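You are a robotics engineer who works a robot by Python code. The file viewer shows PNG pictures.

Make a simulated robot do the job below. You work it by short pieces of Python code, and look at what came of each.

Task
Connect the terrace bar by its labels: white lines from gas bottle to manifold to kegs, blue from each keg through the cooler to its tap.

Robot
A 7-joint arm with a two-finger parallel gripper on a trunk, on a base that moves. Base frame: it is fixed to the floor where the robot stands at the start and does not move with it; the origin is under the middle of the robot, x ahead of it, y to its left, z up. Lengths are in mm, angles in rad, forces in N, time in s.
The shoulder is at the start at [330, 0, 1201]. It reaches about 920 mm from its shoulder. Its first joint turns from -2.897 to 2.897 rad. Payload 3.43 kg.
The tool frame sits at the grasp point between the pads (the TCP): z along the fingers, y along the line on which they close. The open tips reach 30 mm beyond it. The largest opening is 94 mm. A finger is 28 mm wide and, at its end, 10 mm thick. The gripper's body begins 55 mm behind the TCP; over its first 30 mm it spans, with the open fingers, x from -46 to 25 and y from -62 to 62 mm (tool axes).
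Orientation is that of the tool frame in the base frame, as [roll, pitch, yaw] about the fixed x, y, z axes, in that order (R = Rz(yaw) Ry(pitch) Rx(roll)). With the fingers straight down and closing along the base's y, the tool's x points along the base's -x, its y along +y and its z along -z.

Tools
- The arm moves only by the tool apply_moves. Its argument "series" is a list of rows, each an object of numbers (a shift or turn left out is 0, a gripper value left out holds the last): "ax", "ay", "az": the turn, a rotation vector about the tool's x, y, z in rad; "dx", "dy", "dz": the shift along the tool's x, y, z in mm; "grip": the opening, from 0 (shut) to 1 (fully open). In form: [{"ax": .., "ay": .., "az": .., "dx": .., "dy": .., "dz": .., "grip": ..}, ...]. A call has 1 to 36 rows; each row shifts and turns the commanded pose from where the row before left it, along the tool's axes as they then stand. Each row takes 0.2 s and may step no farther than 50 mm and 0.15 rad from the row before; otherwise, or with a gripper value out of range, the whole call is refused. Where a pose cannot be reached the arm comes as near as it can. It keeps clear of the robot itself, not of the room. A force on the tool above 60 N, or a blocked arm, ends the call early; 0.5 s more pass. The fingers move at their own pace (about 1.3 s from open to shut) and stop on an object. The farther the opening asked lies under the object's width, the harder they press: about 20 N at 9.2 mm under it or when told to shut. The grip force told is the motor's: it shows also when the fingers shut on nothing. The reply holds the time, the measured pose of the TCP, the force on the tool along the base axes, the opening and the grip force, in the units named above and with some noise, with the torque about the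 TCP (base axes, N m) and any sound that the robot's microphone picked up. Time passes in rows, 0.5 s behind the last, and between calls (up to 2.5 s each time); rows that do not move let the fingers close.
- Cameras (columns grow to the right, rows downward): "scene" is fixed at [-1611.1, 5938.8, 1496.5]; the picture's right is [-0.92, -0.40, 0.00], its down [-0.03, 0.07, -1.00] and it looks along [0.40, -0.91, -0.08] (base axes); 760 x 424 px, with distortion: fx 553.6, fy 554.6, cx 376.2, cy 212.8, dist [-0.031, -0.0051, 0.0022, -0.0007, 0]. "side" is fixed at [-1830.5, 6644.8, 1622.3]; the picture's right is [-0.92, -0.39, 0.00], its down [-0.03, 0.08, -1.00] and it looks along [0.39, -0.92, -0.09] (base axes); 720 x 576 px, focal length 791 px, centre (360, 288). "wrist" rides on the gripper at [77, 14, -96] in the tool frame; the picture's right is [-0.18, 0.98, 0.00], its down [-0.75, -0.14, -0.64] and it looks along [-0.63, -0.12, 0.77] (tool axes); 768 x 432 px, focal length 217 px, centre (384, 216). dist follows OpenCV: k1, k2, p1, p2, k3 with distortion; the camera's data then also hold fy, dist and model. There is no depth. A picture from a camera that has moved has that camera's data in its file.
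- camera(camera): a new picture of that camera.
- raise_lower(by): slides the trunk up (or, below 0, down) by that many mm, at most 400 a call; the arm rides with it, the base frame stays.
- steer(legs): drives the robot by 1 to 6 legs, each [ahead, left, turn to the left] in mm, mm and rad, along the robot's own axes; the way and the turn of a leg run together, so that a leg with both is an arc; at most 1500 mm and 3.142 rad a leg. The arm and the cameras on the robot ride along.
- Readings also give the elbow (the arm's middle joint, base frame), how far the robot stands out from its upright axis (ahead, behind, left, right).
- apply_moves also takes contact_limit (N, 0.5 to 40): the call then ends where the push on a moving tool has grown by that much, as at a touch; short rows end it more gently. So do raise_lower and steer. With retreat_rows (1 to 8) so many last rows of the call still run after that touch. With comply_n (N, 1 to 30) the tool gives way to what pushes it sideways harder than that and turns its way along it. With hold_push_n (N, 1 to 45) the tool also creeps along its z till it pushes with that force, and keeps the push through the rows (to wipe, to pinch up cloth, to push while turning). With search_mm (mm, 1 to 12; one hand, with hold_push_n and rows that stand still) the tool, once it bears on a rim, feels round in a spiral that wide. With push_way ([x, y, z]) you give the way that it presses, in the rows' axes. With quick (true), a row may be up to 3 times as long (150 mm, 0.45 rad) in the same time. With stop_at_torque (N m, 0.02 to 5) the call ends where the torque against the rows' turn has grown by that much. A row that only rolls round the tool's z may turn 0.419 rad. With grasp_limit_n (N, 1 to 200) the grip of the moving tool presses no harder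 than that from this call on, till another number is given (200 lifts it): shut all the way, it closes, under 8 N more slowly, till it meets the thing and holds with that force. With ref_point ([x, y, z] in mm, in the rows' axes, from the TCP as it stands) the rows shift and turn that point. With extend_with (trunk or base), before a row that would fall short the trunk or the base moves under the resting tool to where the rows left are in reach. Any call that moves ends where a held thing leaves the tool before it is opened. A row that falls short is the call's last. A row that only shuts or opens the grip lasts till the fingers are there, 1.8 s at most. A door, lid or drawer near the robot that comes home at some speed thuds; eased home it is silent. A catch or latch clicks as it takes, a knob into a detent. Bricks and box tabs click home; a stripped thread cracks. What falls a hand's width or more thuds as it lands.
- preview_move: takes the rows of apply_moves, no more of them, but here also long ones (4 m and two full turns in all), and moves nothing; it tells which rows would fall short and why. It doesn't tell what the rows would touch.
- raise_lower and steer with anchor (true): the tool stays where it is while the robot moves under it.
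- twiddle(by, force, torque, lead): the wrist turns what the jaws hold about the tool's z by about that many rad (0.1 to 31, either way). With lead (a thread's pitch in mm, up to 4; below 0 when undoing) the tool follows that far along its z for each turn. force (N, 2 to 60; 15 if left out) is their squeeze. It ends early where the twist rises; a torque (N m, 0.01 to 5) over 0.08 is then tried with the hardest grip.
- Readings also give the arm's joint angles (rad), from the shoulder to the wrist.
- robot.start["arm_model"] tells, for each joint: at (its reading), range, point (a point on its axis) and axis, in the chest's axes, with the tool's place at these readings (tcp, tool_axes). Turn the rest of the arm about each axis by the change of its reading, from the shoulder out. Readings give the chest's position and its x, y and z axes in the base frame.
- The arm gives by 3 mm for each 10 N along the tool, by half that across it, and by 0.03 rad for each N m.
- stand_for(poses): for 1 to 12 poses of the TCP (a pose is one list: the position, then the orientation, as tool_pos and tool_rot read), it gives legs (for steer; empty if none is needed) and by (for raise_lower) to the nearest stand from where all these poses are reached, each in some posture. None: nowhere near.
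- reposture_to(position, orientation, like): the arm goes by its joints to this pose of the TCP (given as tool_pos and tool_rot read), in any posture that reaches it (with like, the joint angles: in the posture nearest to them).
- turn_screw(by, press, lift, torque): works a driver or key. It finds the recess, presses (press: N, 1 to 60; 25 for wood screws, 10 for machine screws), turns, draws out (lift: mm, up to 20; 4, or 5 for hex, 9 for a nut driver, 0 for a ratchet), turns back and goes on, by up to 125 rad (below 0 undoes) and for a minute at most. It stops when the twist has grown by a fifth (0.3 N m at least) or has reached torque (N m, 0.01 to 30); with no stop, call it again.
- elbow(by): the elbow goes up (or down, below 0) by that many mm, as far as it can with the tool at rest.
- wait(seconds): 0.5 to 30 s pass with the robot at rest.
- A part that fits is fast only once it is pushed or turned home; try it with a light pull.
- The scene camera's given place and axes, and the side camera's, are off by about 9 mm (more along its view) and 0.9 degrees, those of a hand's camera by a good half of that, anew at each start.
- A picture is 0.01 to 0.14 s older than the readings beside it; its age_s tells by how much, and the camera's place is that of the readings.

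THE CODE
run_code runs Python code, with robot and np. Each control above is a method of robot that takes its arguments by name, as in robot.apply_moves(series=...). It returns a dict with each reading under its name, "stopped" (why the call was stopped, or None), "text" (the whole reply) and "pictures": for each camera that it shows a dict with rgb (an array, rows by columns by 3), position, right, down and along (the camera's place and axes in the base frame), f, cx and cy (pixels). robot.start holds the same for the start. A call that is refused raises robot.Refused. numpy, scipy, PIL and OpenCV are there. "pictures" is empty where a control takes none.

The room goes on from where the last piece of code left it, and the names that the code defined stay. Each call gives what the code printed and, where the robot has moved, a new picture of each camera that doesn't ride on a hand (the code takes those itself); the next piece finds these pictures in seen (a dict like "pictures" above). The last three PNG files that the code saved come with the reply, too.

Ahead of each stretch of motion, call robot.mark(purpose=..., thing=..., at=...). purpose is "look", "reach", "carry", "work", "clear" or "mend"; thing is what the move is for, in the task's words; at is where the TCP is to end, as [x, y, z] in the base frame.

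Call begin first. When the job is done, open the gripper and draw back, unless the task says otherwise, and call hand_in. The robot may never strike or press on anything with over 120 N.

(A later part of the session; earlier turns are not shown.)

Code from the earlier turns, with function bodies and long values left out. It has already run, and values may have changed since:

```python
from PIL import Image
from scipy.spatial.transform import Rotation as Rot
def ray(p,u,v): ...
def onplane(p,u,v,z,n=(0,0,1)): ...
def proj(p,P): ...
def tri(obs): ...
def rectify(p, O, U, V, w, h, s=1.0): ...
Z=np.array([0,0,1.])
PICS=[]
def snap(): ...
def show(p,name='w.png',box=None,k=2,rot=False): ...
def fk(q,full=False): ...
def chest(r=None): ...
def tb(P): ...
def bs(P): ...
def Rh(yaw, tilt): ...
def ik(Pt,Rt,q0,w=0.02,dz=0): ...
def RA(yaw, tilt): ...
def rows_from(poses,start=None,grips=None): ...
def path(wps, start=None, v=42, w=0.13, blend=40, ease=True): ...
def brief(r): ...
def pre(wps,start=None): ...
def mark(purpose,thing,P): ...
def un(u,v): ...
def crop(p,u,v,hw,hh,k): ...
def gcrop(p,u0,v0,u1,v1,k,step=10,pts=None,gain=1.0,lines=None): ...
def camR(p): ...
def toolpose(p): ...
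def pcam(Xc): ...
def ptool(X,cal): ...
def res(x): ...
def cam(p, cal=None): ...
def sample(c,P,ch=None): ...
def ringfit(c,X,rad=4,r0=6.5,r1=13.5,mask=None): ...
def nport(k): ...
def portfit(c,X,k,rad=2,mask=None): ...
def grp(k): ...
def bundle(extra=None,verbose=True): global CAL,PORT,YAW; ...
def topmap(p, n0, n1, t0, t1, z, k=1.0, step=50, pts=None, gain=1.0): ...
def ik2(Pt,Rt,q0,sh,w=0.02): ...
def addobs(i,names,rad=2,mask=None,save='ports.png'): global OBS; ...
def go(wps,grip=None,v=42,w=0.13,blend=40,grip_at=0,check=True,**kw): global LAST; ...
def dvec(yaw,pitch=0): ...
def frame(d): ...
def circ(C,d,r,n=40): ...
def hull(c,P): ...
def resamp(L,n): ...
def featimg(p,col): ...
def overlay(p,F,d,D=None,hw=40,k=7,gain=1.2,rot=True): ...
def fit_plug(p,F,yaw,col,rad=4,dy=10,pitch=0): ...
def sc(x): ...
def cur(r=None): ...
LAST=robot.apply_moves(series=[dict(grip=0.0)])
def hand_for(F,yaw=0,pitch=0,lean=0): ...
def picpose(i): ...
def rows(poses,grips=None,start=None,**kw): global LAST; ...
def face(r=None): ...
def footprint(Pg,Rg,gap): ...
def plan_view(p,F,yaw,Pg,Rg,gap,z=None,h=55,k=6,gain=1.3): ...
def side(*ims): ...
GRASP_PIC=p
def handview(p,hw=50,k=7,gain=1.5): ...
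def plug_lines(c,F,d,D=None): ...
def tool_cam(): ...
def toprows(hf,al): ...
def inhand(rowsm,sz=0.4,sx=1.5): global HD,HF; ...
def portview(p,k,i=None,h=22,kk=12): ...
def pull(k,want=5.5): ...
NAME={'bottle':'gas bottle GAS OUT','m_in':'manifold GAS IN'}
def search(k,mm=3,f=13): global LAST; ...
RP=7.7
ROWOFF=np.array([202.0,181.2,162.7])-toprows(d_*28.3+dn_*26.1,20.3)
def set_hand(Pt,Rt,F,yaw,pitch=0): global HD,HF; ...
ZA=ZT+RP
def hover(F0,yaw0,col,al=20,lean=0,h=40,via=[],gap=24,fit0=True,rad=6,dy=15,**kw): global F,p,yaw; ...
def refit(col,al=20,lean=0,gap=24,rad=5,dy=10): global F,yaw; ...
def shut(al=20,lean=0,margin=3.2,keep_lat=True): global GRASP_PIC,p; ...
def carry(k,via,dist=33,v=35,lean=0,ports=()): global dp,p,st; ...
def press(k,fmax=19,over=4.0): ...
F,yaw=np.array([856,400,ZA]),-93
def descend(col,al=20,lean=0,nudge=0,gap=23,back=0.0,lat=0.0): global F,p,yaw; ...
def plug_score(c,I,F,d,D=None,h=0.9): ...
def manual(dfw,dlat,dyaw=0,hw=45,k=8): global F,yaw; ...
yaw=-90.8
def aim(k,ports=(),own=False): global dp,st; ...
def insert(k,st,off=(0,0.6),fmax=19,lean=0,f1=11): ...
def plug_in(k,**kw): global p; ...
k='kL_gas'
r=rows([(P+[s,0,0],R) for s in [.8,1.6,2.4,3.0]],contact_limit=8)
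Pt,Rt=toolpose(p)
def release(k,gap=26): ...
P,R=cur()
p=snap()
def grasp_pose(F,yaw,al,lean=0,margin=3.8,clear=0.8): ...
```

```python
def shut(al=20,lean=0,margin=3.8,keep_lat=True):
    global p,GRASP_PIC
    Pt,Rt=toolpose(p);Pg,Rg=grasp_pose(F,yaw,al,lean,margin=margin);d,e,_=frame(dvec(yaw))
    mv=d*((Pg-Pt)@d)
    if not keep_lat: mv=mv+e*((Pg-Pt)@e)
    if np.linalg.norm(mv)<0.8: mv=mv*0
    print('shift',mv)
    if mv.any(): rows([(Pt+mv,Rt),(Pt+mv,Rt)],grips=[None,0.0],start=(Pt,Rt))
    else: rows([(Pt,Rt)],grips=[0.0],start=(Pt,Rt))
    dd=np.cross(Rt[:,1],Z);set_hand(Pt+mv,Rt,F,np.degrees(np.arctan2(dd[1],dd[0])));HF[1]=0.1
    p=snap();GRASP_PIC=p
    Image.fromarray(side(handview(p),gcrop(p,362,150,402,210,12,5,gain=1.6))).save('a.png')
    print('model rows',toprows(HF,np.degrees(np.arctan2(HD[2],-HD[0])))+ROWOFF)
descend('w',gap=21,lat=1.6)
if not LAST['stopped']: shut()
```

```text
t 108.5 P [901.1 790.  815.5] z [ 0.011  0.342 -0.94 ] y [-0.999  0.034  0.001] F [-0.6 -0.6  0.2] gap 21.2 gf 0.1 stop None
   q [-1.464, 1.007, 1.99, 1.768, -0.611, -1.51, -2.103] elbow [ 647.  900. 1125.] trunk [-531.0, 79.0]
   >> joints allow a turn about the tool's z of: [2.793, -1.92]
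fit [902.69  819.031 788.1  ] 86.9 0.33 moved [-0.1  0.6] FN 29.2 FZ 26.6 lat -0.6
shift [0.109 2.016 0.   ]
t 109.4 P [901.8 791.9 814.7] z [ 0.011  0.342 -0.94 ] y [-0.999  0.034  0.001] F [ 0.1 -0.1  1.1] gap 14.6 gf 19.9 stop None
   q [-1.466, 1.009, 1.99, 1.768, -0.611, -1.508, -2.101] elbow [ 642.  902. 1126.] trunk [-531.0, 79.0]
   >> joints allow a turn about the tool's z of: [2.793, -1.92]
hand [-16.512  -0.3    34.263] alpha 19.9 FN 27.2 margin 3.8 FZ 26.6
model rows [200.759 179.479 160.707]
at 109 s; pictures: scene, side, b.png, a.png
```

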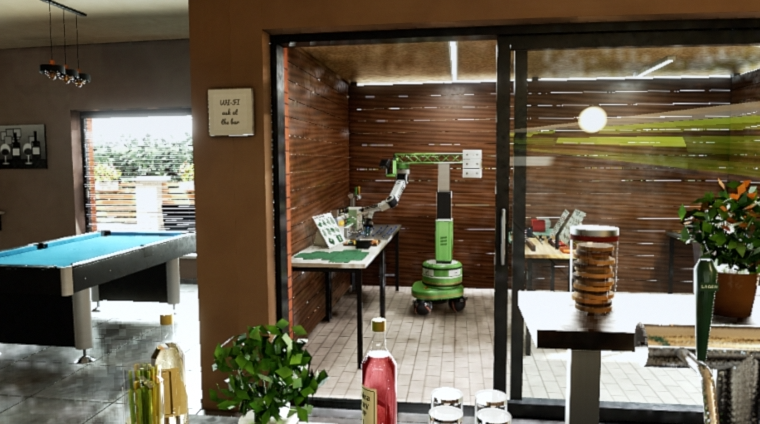

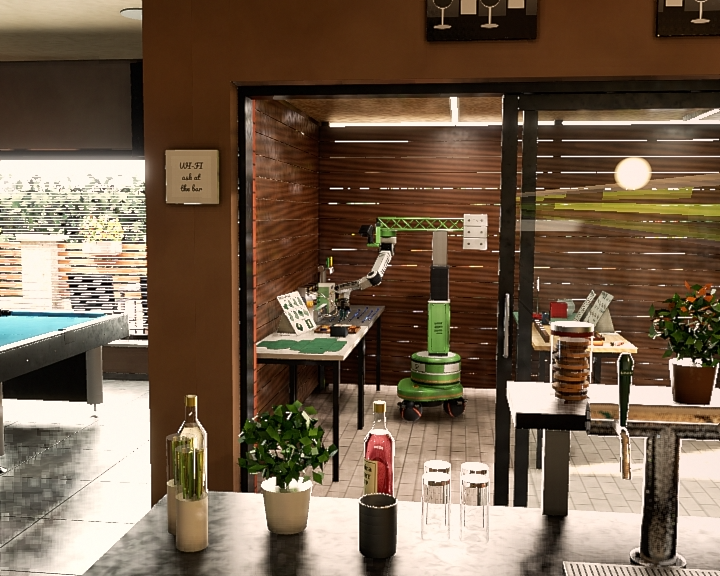

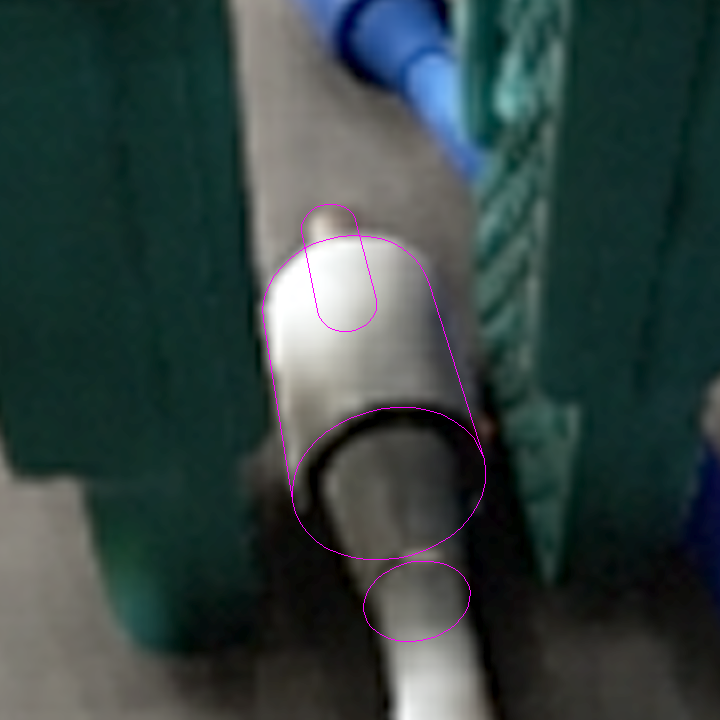

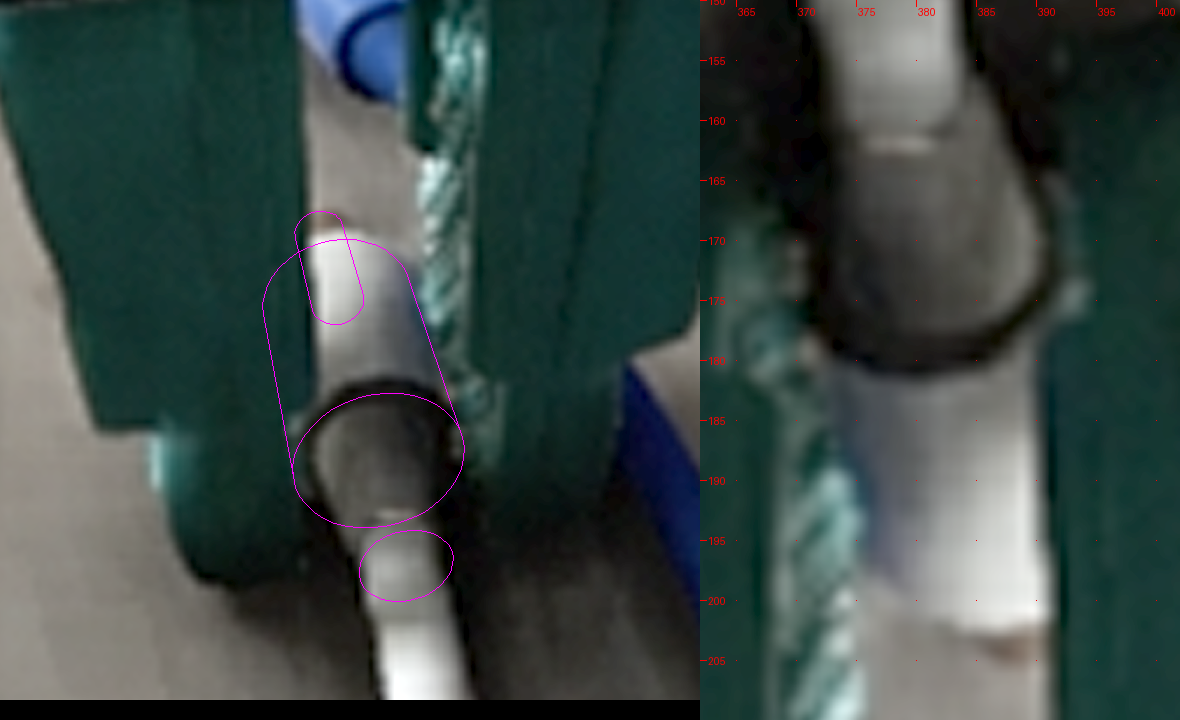

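```python
inhand([202.6,181.3,162.8],sz=0.7);HF[1]=0.1
P,R=cur()
carry('m_S',[(P+[0,-8,38],R),(np.array([935,690,856.]),RA(35,20))],ports=['m_C'])
```

```text
fwd,up,nose down [ 1.486  0.517 -0.484] res [-0.139  0.046 -0.018]
alpha 19.5 FN 28.5 margin 5.3
t 112.9 P [1011.5  663.3  852.6] z [ 0.337 -0.003 -0.941] y [ 0.004  1.    -0.001] F [ 0.2  0.7 -0.4] gap 14.7 gf 20.0 stop None
   q [-1.059, 1.314, 2.11, 1.742, -0.857, -0.904, -1.037] elbow [ 781.  891. 1223.] trunk [-531.0, 79.0]
   >> joints allow a turn about the tool's z of: [0.873, -3.142]
m_C [-0.96 -0.47] 2044 
m_S [1075.204  663.11   824.86 ] face-port [-33.777  -0.245   1.4  ] dir [ 1.    -0.003  0.003] dp [ 0.338  0.34   0.1   -0.    -0.    -0.   ]
model rows [202.466 181.343 162.77 ]
at 113 s; pictures: scene, side, w.png, a.png
```

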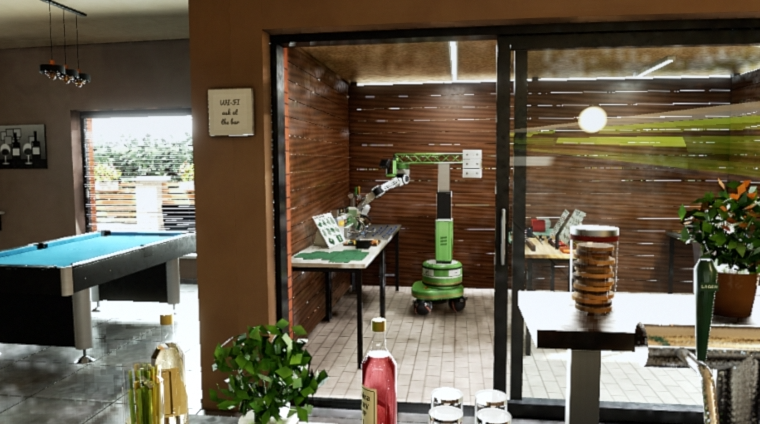

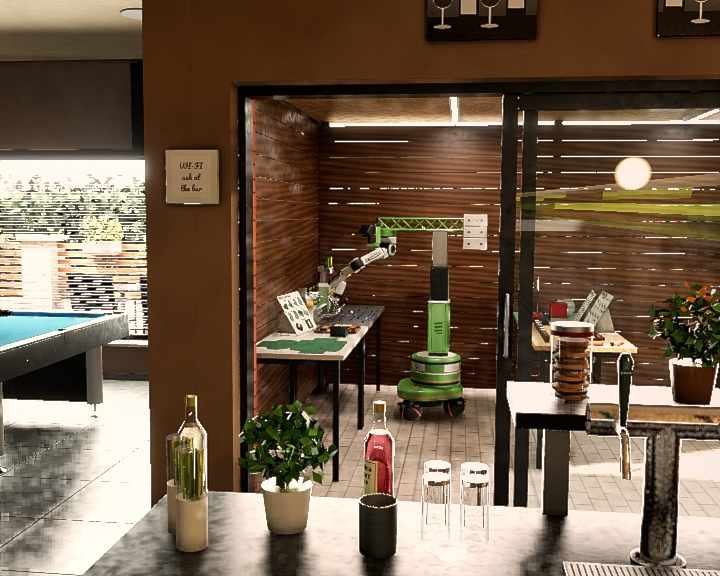

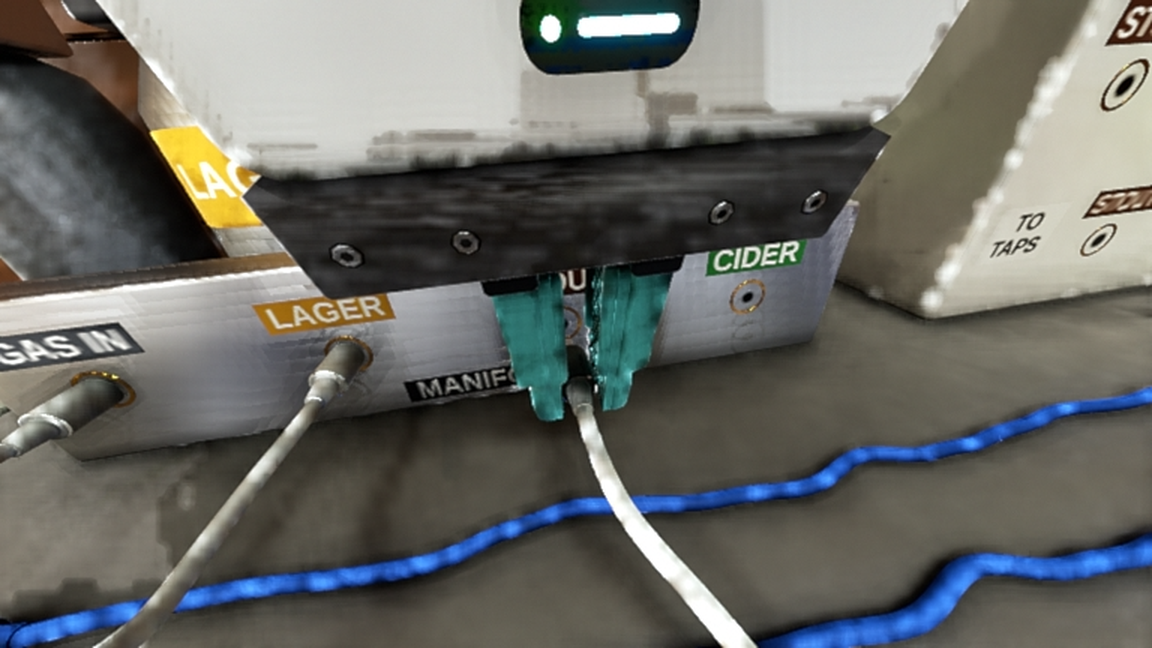

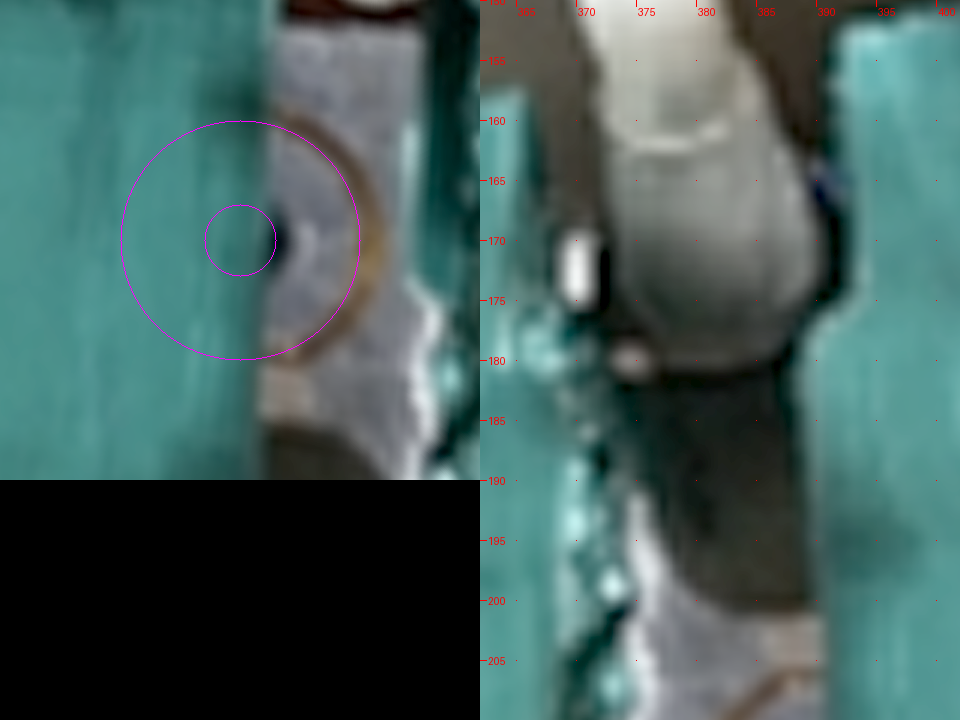

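```python
def press(k,fmax=20,over=5.5):
    P,R=cur();Fo=tb(LAST['ft_force']);dep=(face()-PORT[k])[0]
    lat=np.r_[0,np.clip(Fo[1:]*0.2,-1,1)];way=over-dep+min(Fo[0],0)/3
    n=int(np.ceil(way/1.3))
    r=rows([(P+lat+[s,0,0],R) for s in np.linspace(0,way,n+1)[1:]],contact_limit=max(4,fmax+min(Fo[0],0)))
    print('stage 2: face',np.round(face()-PORT[k],1))
    if 'snap' in r['text']: return True
    if tb(r['ft_force'])[0]>-17 and not r['stopped']:
        P,R=cur();r=rows([(P+[s,0,0],R) for s in [.8,1.6,2.4,3.0]],contact_limit=8);print('stage 3: face',np.round(face()-PORT[k],1))
    return 'snap' in r['text']
plug_in('m_S',off=(-0.8,0.5))
```

```text
t 115.8 P [1042.4  662.8  851.4] z [ 0.326  0.004 -0.945] y [-0.006  1.     0.002] F [-7.4  1.   1.1] gap 14.7 gf 20.8 stop None
   q [-0.993, 1.319, 2.087, 1.635, -0.939, -0.883, -0.981] elbow [ 802.  881. 1226.] trunk [-531.0, 79.0]
   >> joints allow a turn about the tool's z of: [4.538, -3.142]
stage 1: face [-4.5  0.1  0. ]
t 117.1 P [1044.4  661.   850.8] z [ 0.315  0.004 -0.949] y [-0.004  1.     0.002] F [-16.4   1.2   0.1] gap 14.5 gf 20.0 stop None
   q [-0.983, 1.321, 2.082, 1.616, -0.967, -0.885, -0.958] elbow [ 802.  873. 1225.] trunk [-531.0, 79.0]
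   >> joints allow a turn about the tool's z of: [4.363, -3.142]
stage 2: face [-2.9 -1.8 -0.9]
t 118.1 P [1048.4  662.5  851.4] z [ 0.313  0.002 -0.95 ] y [-0.003  1.     0.002] F [-17.8   0.3   0.8] gap 14.5 gf 20.2 stop None
   q [-0.979, 1.319, 2.079, 1.6, -0.981, -0.881, -0.941] elbow [ 804.  879. 1226.] trunk [-531.0, 79.0]
   >> joints allow a turn about the tool's z of: [4.363, -3.142]
   >> heard: snap
stage 3: face [ 1.1 -0.4 -0.4]
t 119.0 P [1047.8  662.7  851.2] z [ 0.333  0.003 -0.943] y [-0.004  1.     0.002] F [1.4 0.1 0.6] gap 14.6 gf 20.0 stop None
   q [-0.991, 1.316, 2.079, 1.621, -0.941, -0.878, -0.967] elbow [ 801.  880. 1223.] trunk [-531.0, 79.0]
   >> mean force: [0.91, 0.22, 0.17]
   >> joints allow a turn about the tool's z of: [4.363, -3.142]
pull 1.4 face [ 1.  -0.2  0.1]
OK [ 0.237 -1.184  0.816]
at 119 s; pictures: scene, side, b.png
```

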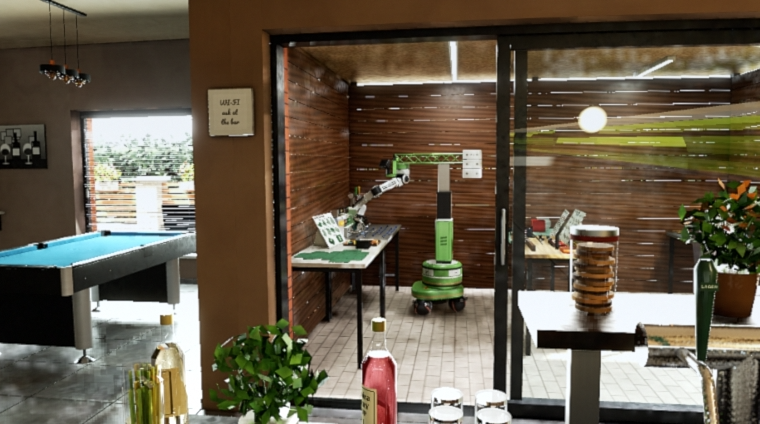

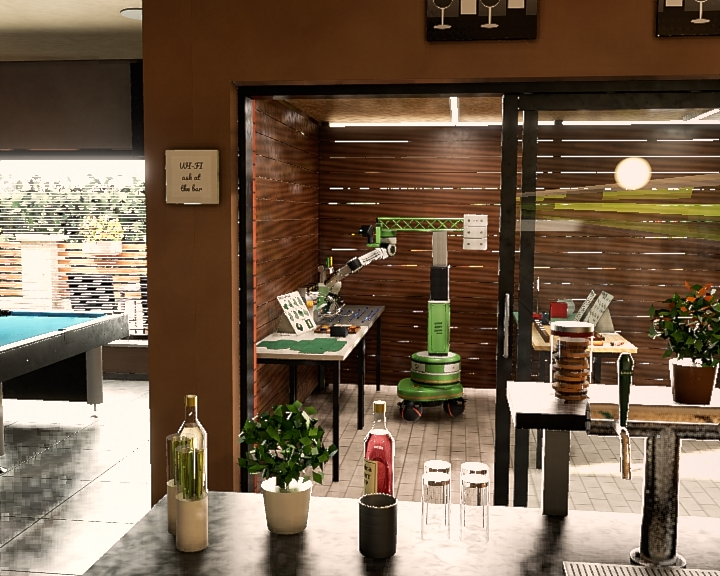

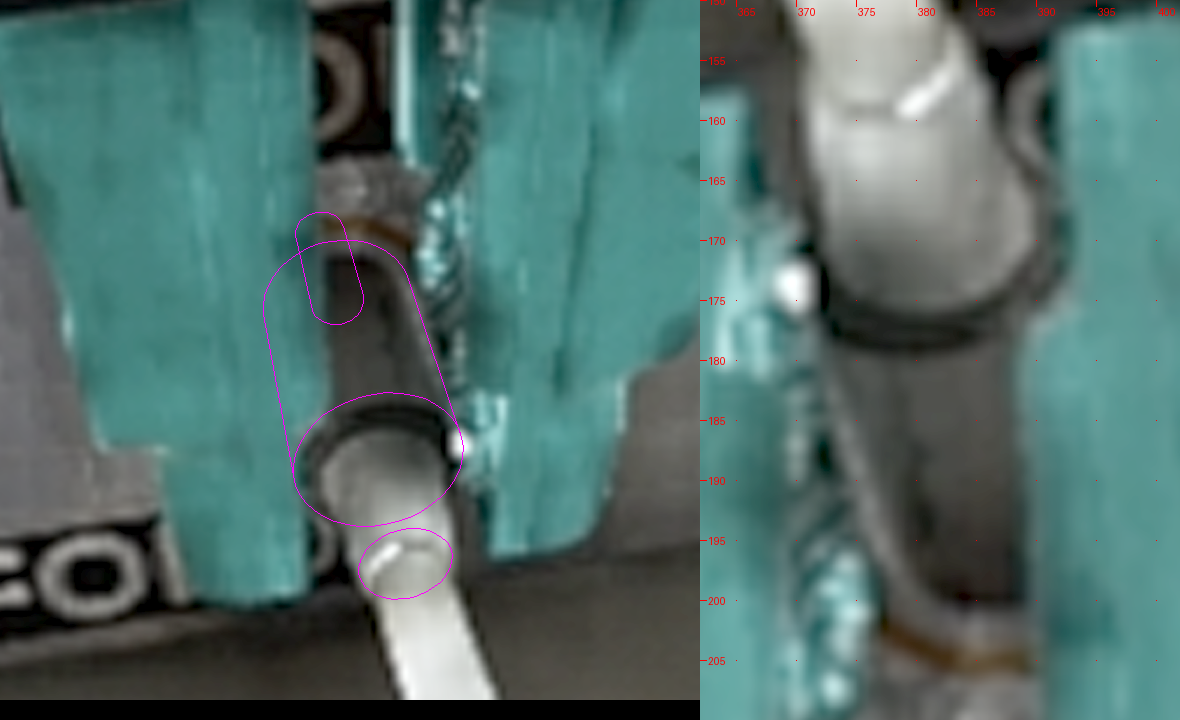

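```python
def pull(k,want=5.5):
    P,R=cur();f=tb(LAST['ft_force'])[0];s=(want-f)/2.6
    r=rows([(P-[s*.6,0,0],R)]+[(P-[s,0,0],R)]*3)
    f=tb(r['ft_force'])[0];print('pull',round(f,1),'face',np.round(face()-PORT[k],1));return f
f=pull('m_S')
if f>3:
    release('m_S');P,R=cur()
    mark('reach','white line (manifold to STOUT keg), second plug',(915,370,820))
    go([(P+[-15,0,60],R),((925,470,930),RA(-80,20))])
    p=snap();show(p,rot=True,k=1.5)
    Image.fromarray(topmap(p,750,1100,150,600,ZA,2.5,50)).save('a.png')
```

```text
t 119.9 P [1047.7  662.7  851.2] z [ 0.338  0.002 -0.941] y [-0.001  1.     0.001] F [ 4.8 -0.1 -0.6] gap 14.6 gf 20.3 stop None
   q [-0.993, 1.314, 2.077, 1.625, -0.932, -0.878, -0.97] elbow [ 799.  877. 1222.] trunk [-531.0, 79.0]
   >> mean force: [4.53, 1.83, 0.39]
   >> joints allow a turn about the tool's z of: [4.538, -3.142]
pull 4.8 face [ 1.1 -0.2  0.2]
t 120.8 P [1045.8  661.6  851.4] z [ 0.33   0.001 -0.944] y [-0.003  1.    -0.001] F [0.2 0.1 0.3] gap 26.4 gf 0.1 stop None
   q [-0.991, 1.316, 2.079, 1.62, -0.946, -0.878, -0.962] elbow [ 799.  877. 1222.] trunk [-531.0, 79.0]
   >> joints allow a turn about the tool's z of: [4.363, -3.142]
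t 124.3 P [925.9 470.4 929.1] z [ 0.064 -0.333 -0.941] y [0.984 0.176 0.004] F [-0.7  0.2  0.7] gap 26.4 gf 0.2 stop None
   q [-0.728, 1.501, 2.159, 1.943, -1.285, -0.714, 0.079] elbow [ 874.  819. 1292.] trunk [-531.0, 79.0]
   >> joints allow a turn about the tool's z of: [3.316, -4.014]
at 124 s; pictures: scene, side, w.png, a.png
```

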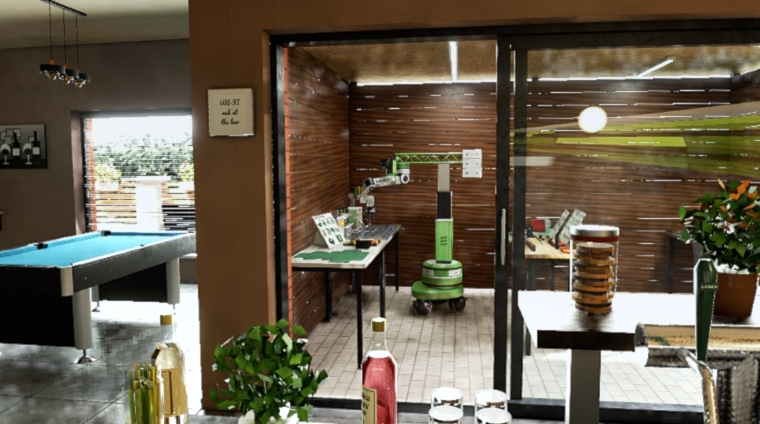

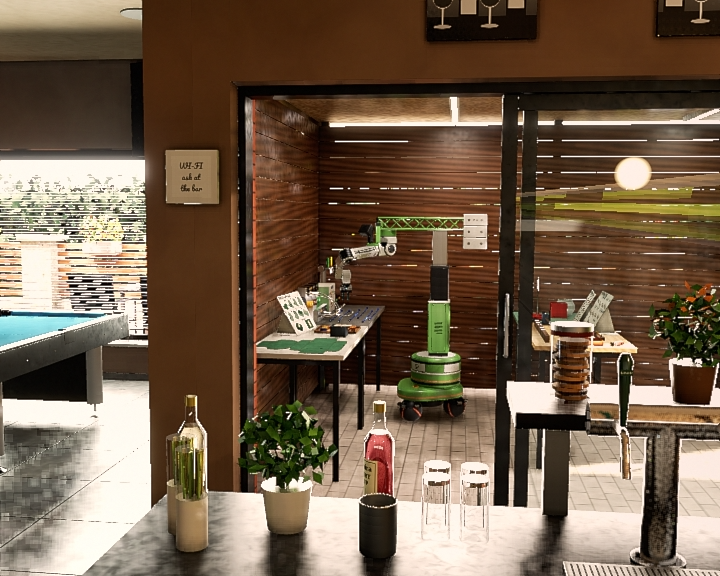

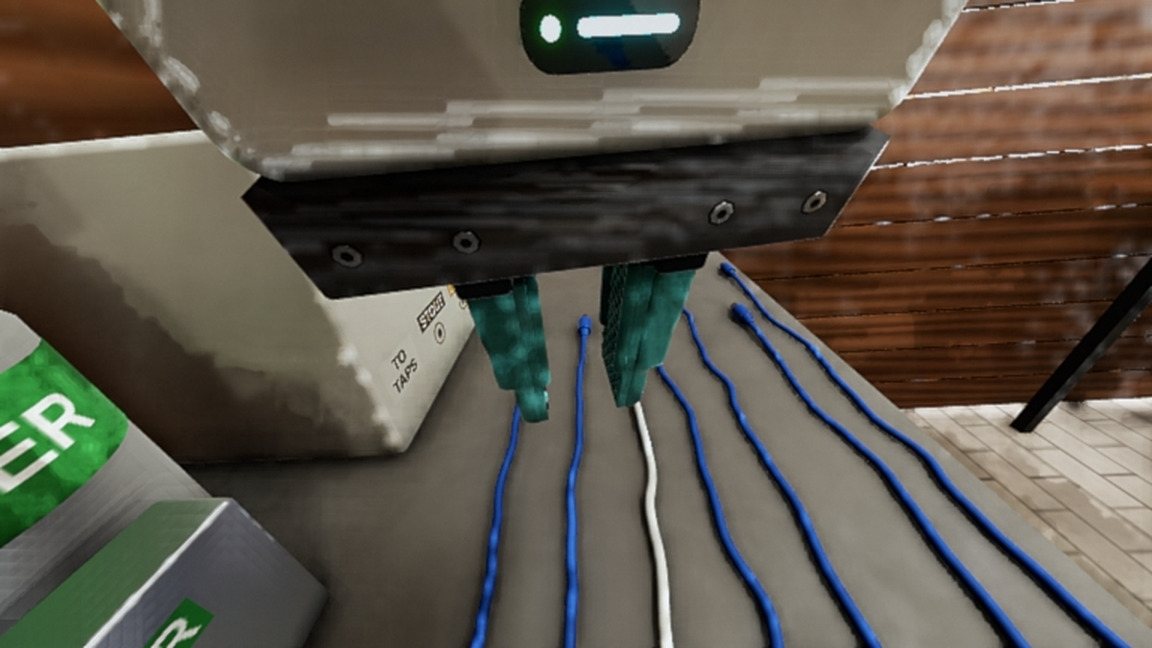

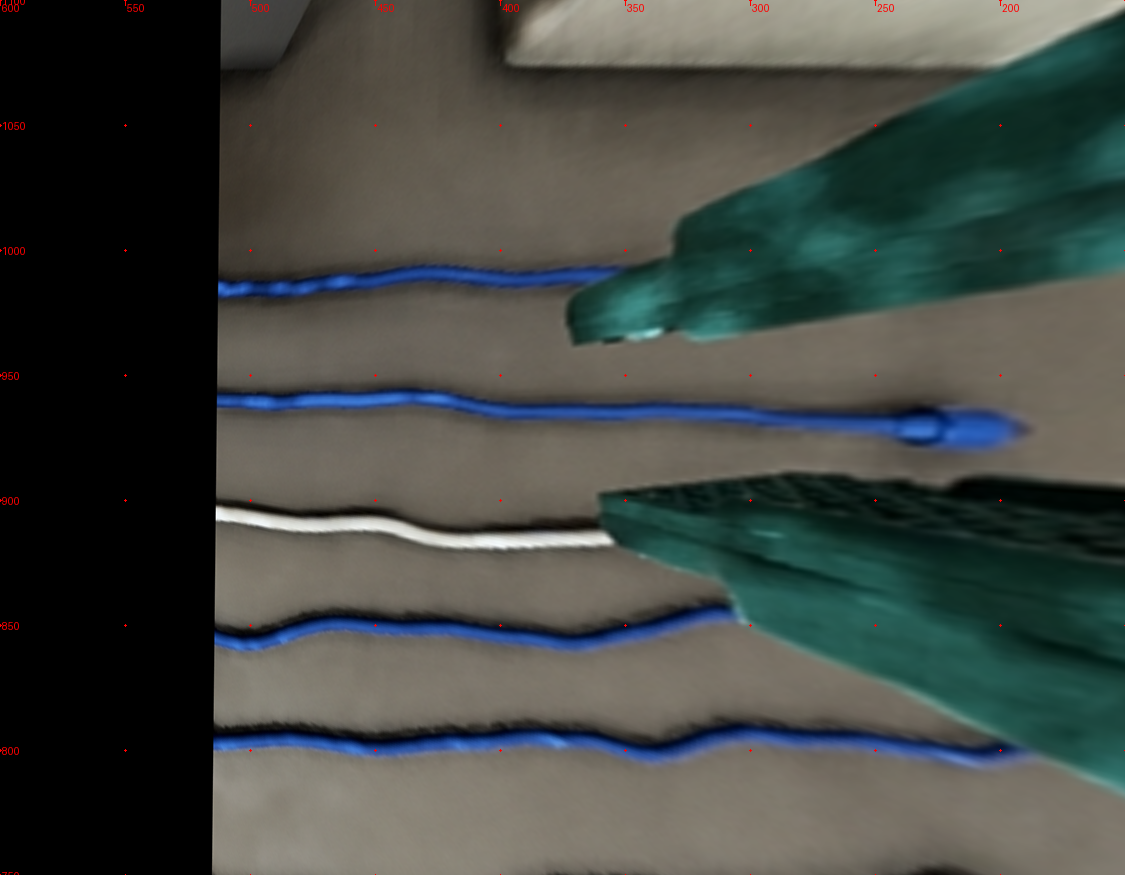

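```python
F,yaw=np.array([887,312,ZA]),-88
Pg,Rg=grasp_pose(F,yaw,20)
go([(Pg+[0,0,45],Rg)],grip=23/94)
p=snap();show(p,rot=True,k=1.5)
refit('w',gap=23,rad=22,dy=10)
```

```text
t 126.0 P [884.6 341.  857. ] z [ 0.009 -0.343 -0.939] y [ 0.999  0.033 -0.002] F [ 0.  -0.3 -0.3] gap 23.4 gf 0.1 stop None
   q [-0.375, 1.292, 2.135, 1.752, -1.133, -0.745, -0.049] elbow [ 915.  696. 1216.] trunk [-531.0, 79.0]
   >> joints allow a turn about the tool's z of: [3.665, -5.236]
fit [888.386 310.782 788.1  ] -85.4 0.45
at 126 s; pictures: scene, side, w.png, a.png
```

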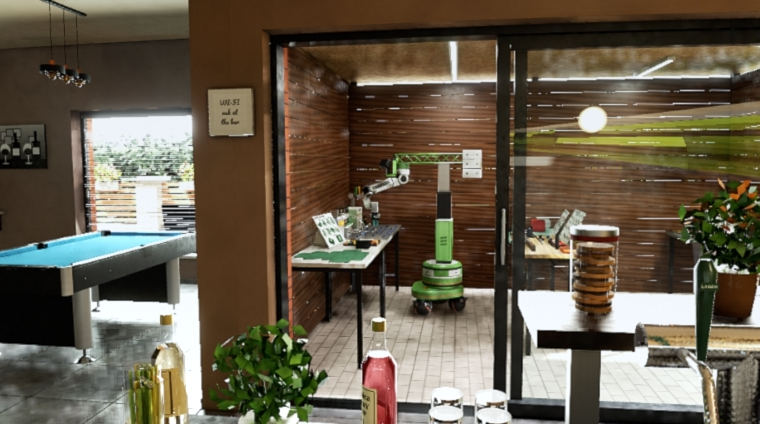

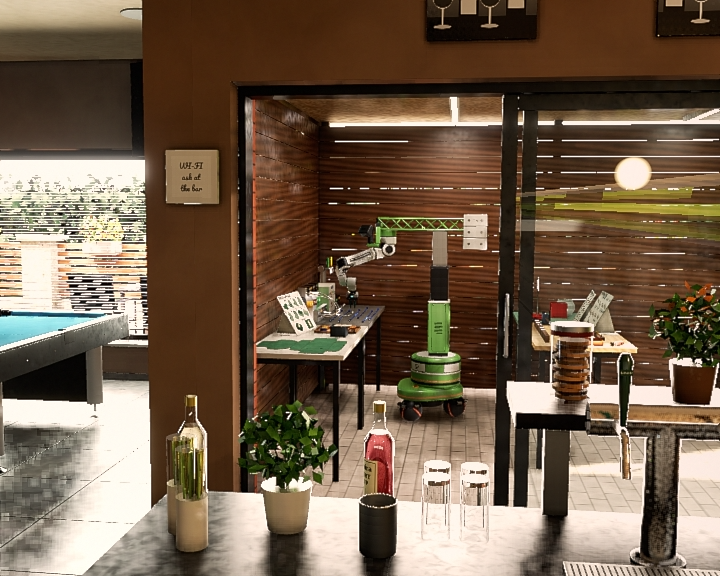

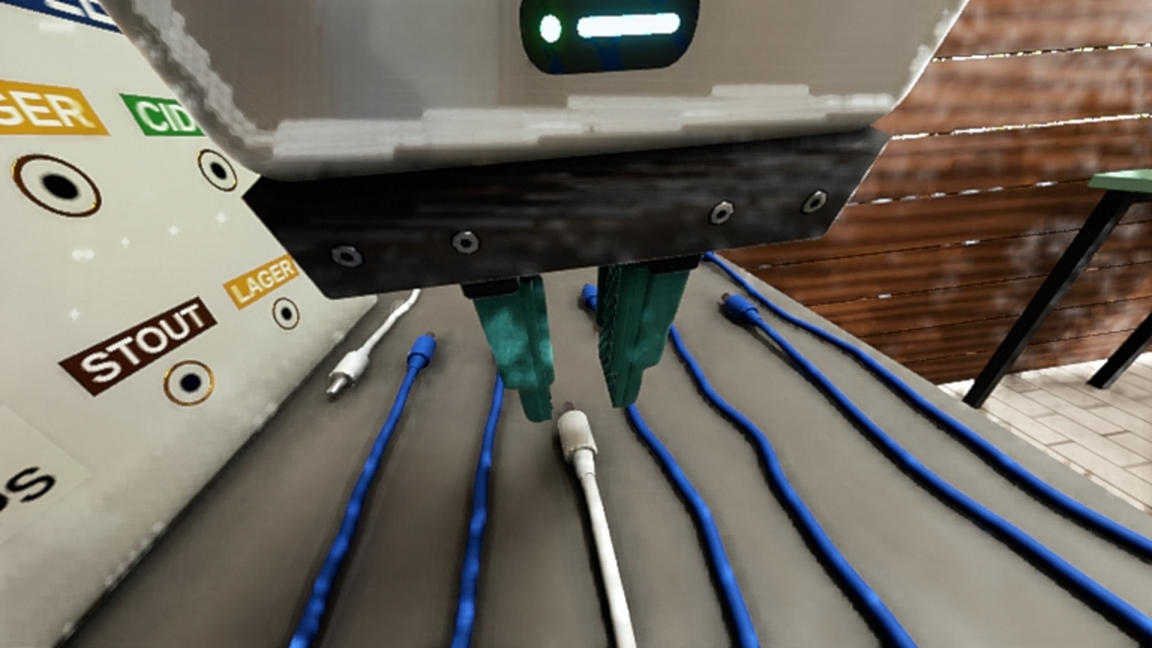

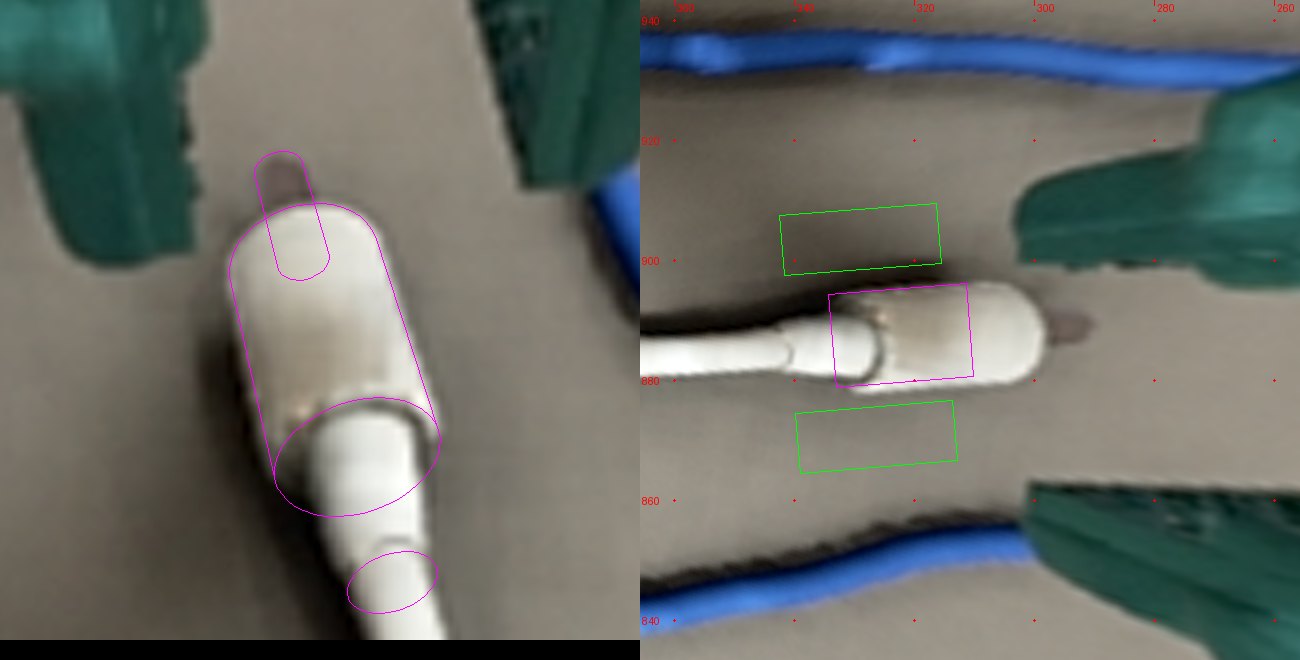

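```python
addobs(len(PICS)-1,['cin_L','cin_C','cout_S','cout_L'],rad=3,save=None);s_,dp=bundle(verbose=False)
descend('w',gap=23)
if not LAST['stopped']: shut(margin=4.3)
Image.fromarray(topmap(PICS[-3],950,1100,100,350,ZA,5,20)).save('c.png')
```

```text
cin_L [-0.05 -0.77] 7024 
cin_C [ 0.14 -0.73] 6240 
cout_S [-0.15 -0.66] 5546 
cout_L [-0.05 -0.73] 5282 
t 128.4 P [887.5 338.2 814.3] z [ 0.022 -0.344 -0.939] y [ 0.997  0.074 -0.004] F [1.3 0.5 0.4] gap 23.4 gf 0.1 stop None
   q [-0.363, 1.204, 2.155, 1.649, -1.079, -0.71, -0.056] elbow [ 905.  689. 1182.] trunk [-531.0, 79.0]
   >> joints allow a turn about the tool's z of: [3.665, -4.014]
fit [887.538 311.547 788.1  ] -85.3 0.27 moved [-0.8 -0.8] FN 26.3 FZ 27.0 lat -0.5
shift [-0.117  1.439 -0.   ]
t 129.3 P [888.1 339.2 816. ] z [ 0.023 -0.347 -0.938] y [ 0.997  0.076 -0.004] F [-0.1  0.2  0.7] gap 13.6 gf 20.3 stop None
   q [-0.367, 1.206, 2.157, 1.653, -1.079, -0.71, -0.056] elbow [ 901.  690. 1183.] trunk [-531.0, 79.0]
   >> joints allow a turn about the tool's z of: [3.665, -4.014]
hand [-16.728  -0.3    34.901] alpha 20.1 FN 27.7 margin 4.2 FZ 27.0
model rows [200.491 179.369 160.714]
at 129 s; pictures: scene, side, b.png, a.png, c.png
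```

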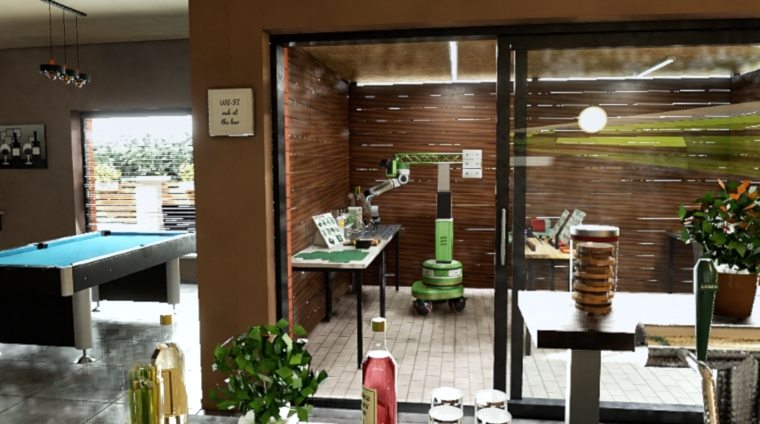

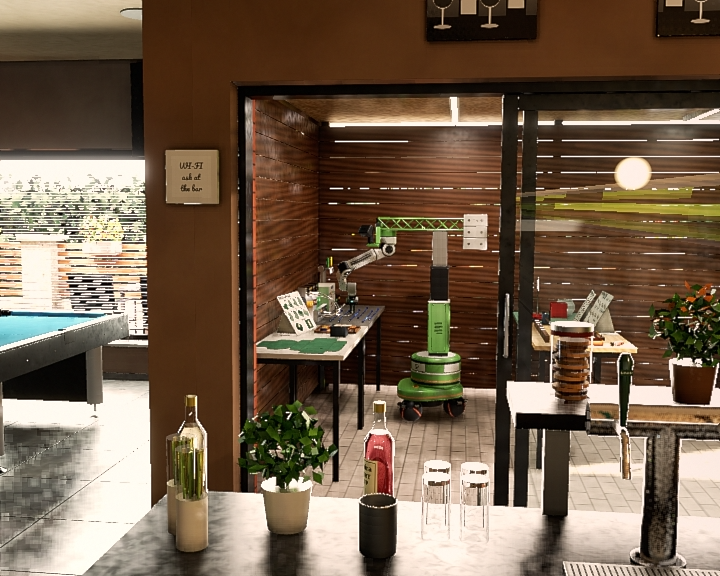

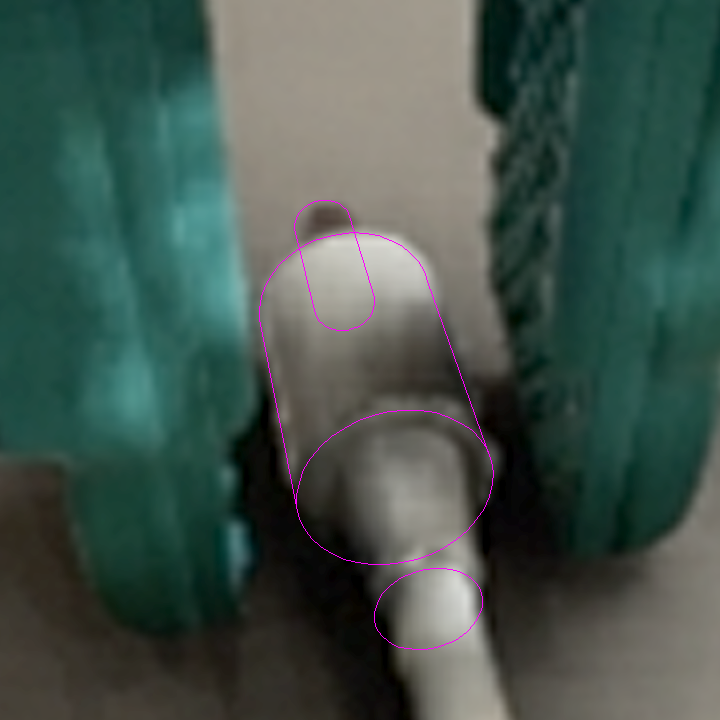

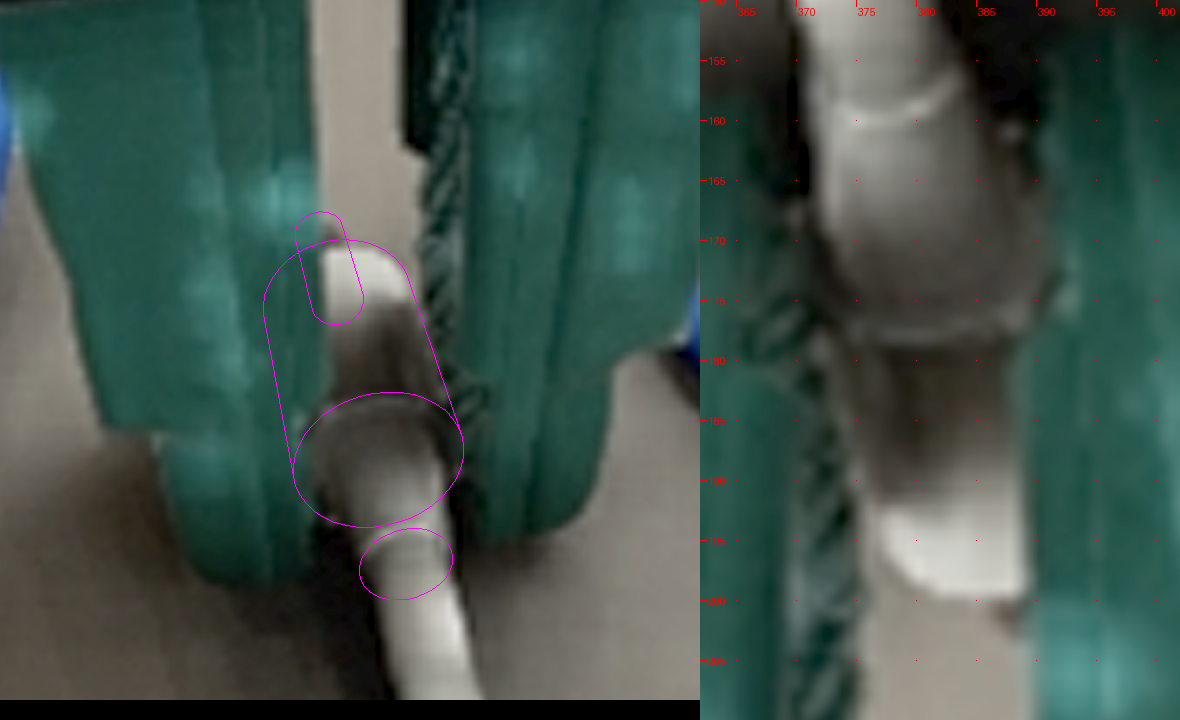

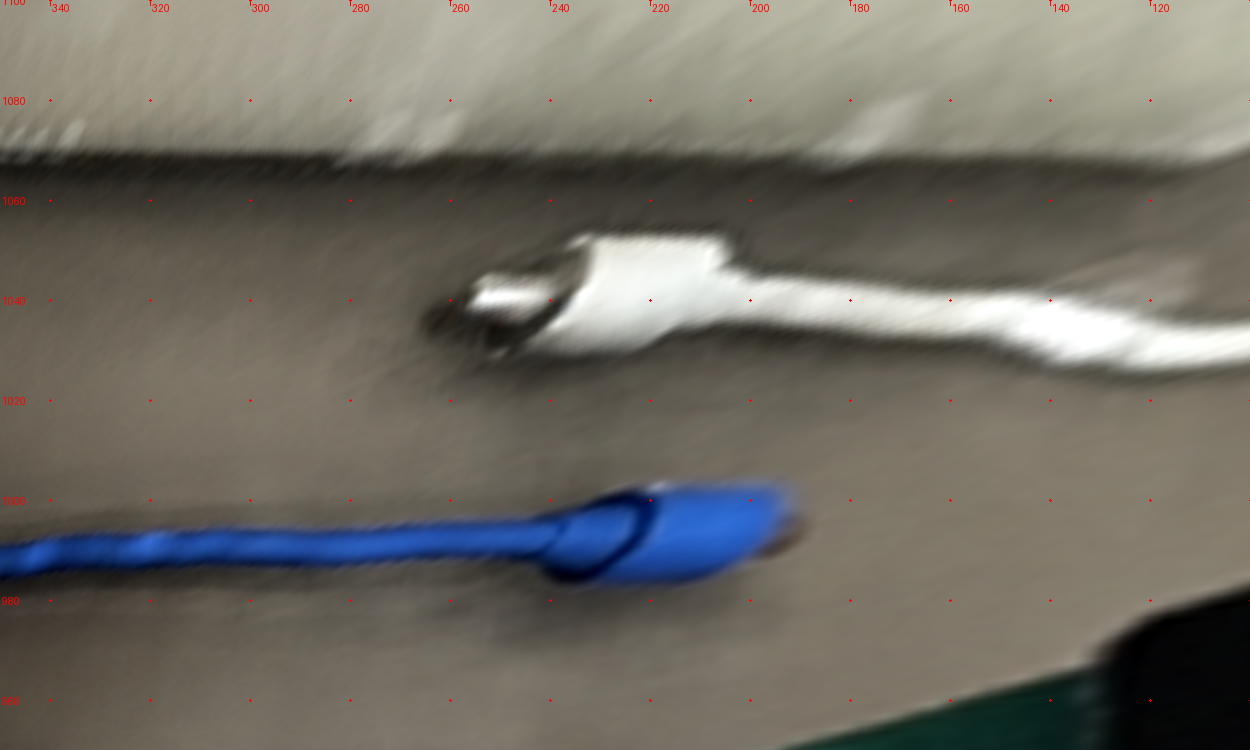

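```python
inhand([199.8,179.0,160.6],sz=0.7);HF[1]=0.1
P,R=cur()
carry('kS_gas',[(P+[0,15,50],R),(np.array([950,500,980.]),RA(-50,20)),(np.array([1040,660,1030.]),RA(-8,20))],ports=['kC_gas','kC_out','kL_out'])
```

```text
fwd,up,nose down [-0.58  -0.256  0.935] res [ 0.036  0.084 -0.067]
alpha 21.1 FN 27.6 margin 3.7
t 133.1 P [1092.2  689.1 1032.2] z [ 0.362  0.005 -0.932] y [-0.005  1.     0.003] F [ 0.5 -0.2 -0.1] gap 13.6 gf 20.1 stop None
   q [-1.107, 1.415, 1.684, 1.742, -1.15, -1.206, -0.726] elbow [ 775.  910. 1272.] trunk [-531.0, 79.0]
   >> joints allow a turn about the tool's z of: [0.175, -3.142]
kC_gas [-0.04 -0.47] 809 
kC_out [-0.18 -0.46] 744 
kL_out [-0.07 -0.72] 2329 
kS_gas [1154.788  690.129 1003.081] face-port [-36.358  -0.284   2.321] dir [ 1.     0.005 -0.   ] dp [ 0.055  0.068  0.453 -0.    -0.     0.   ]
model rows [199.837 179.084 160.533]
at 134 s; pictures: scene, side, w.png, a.png
```

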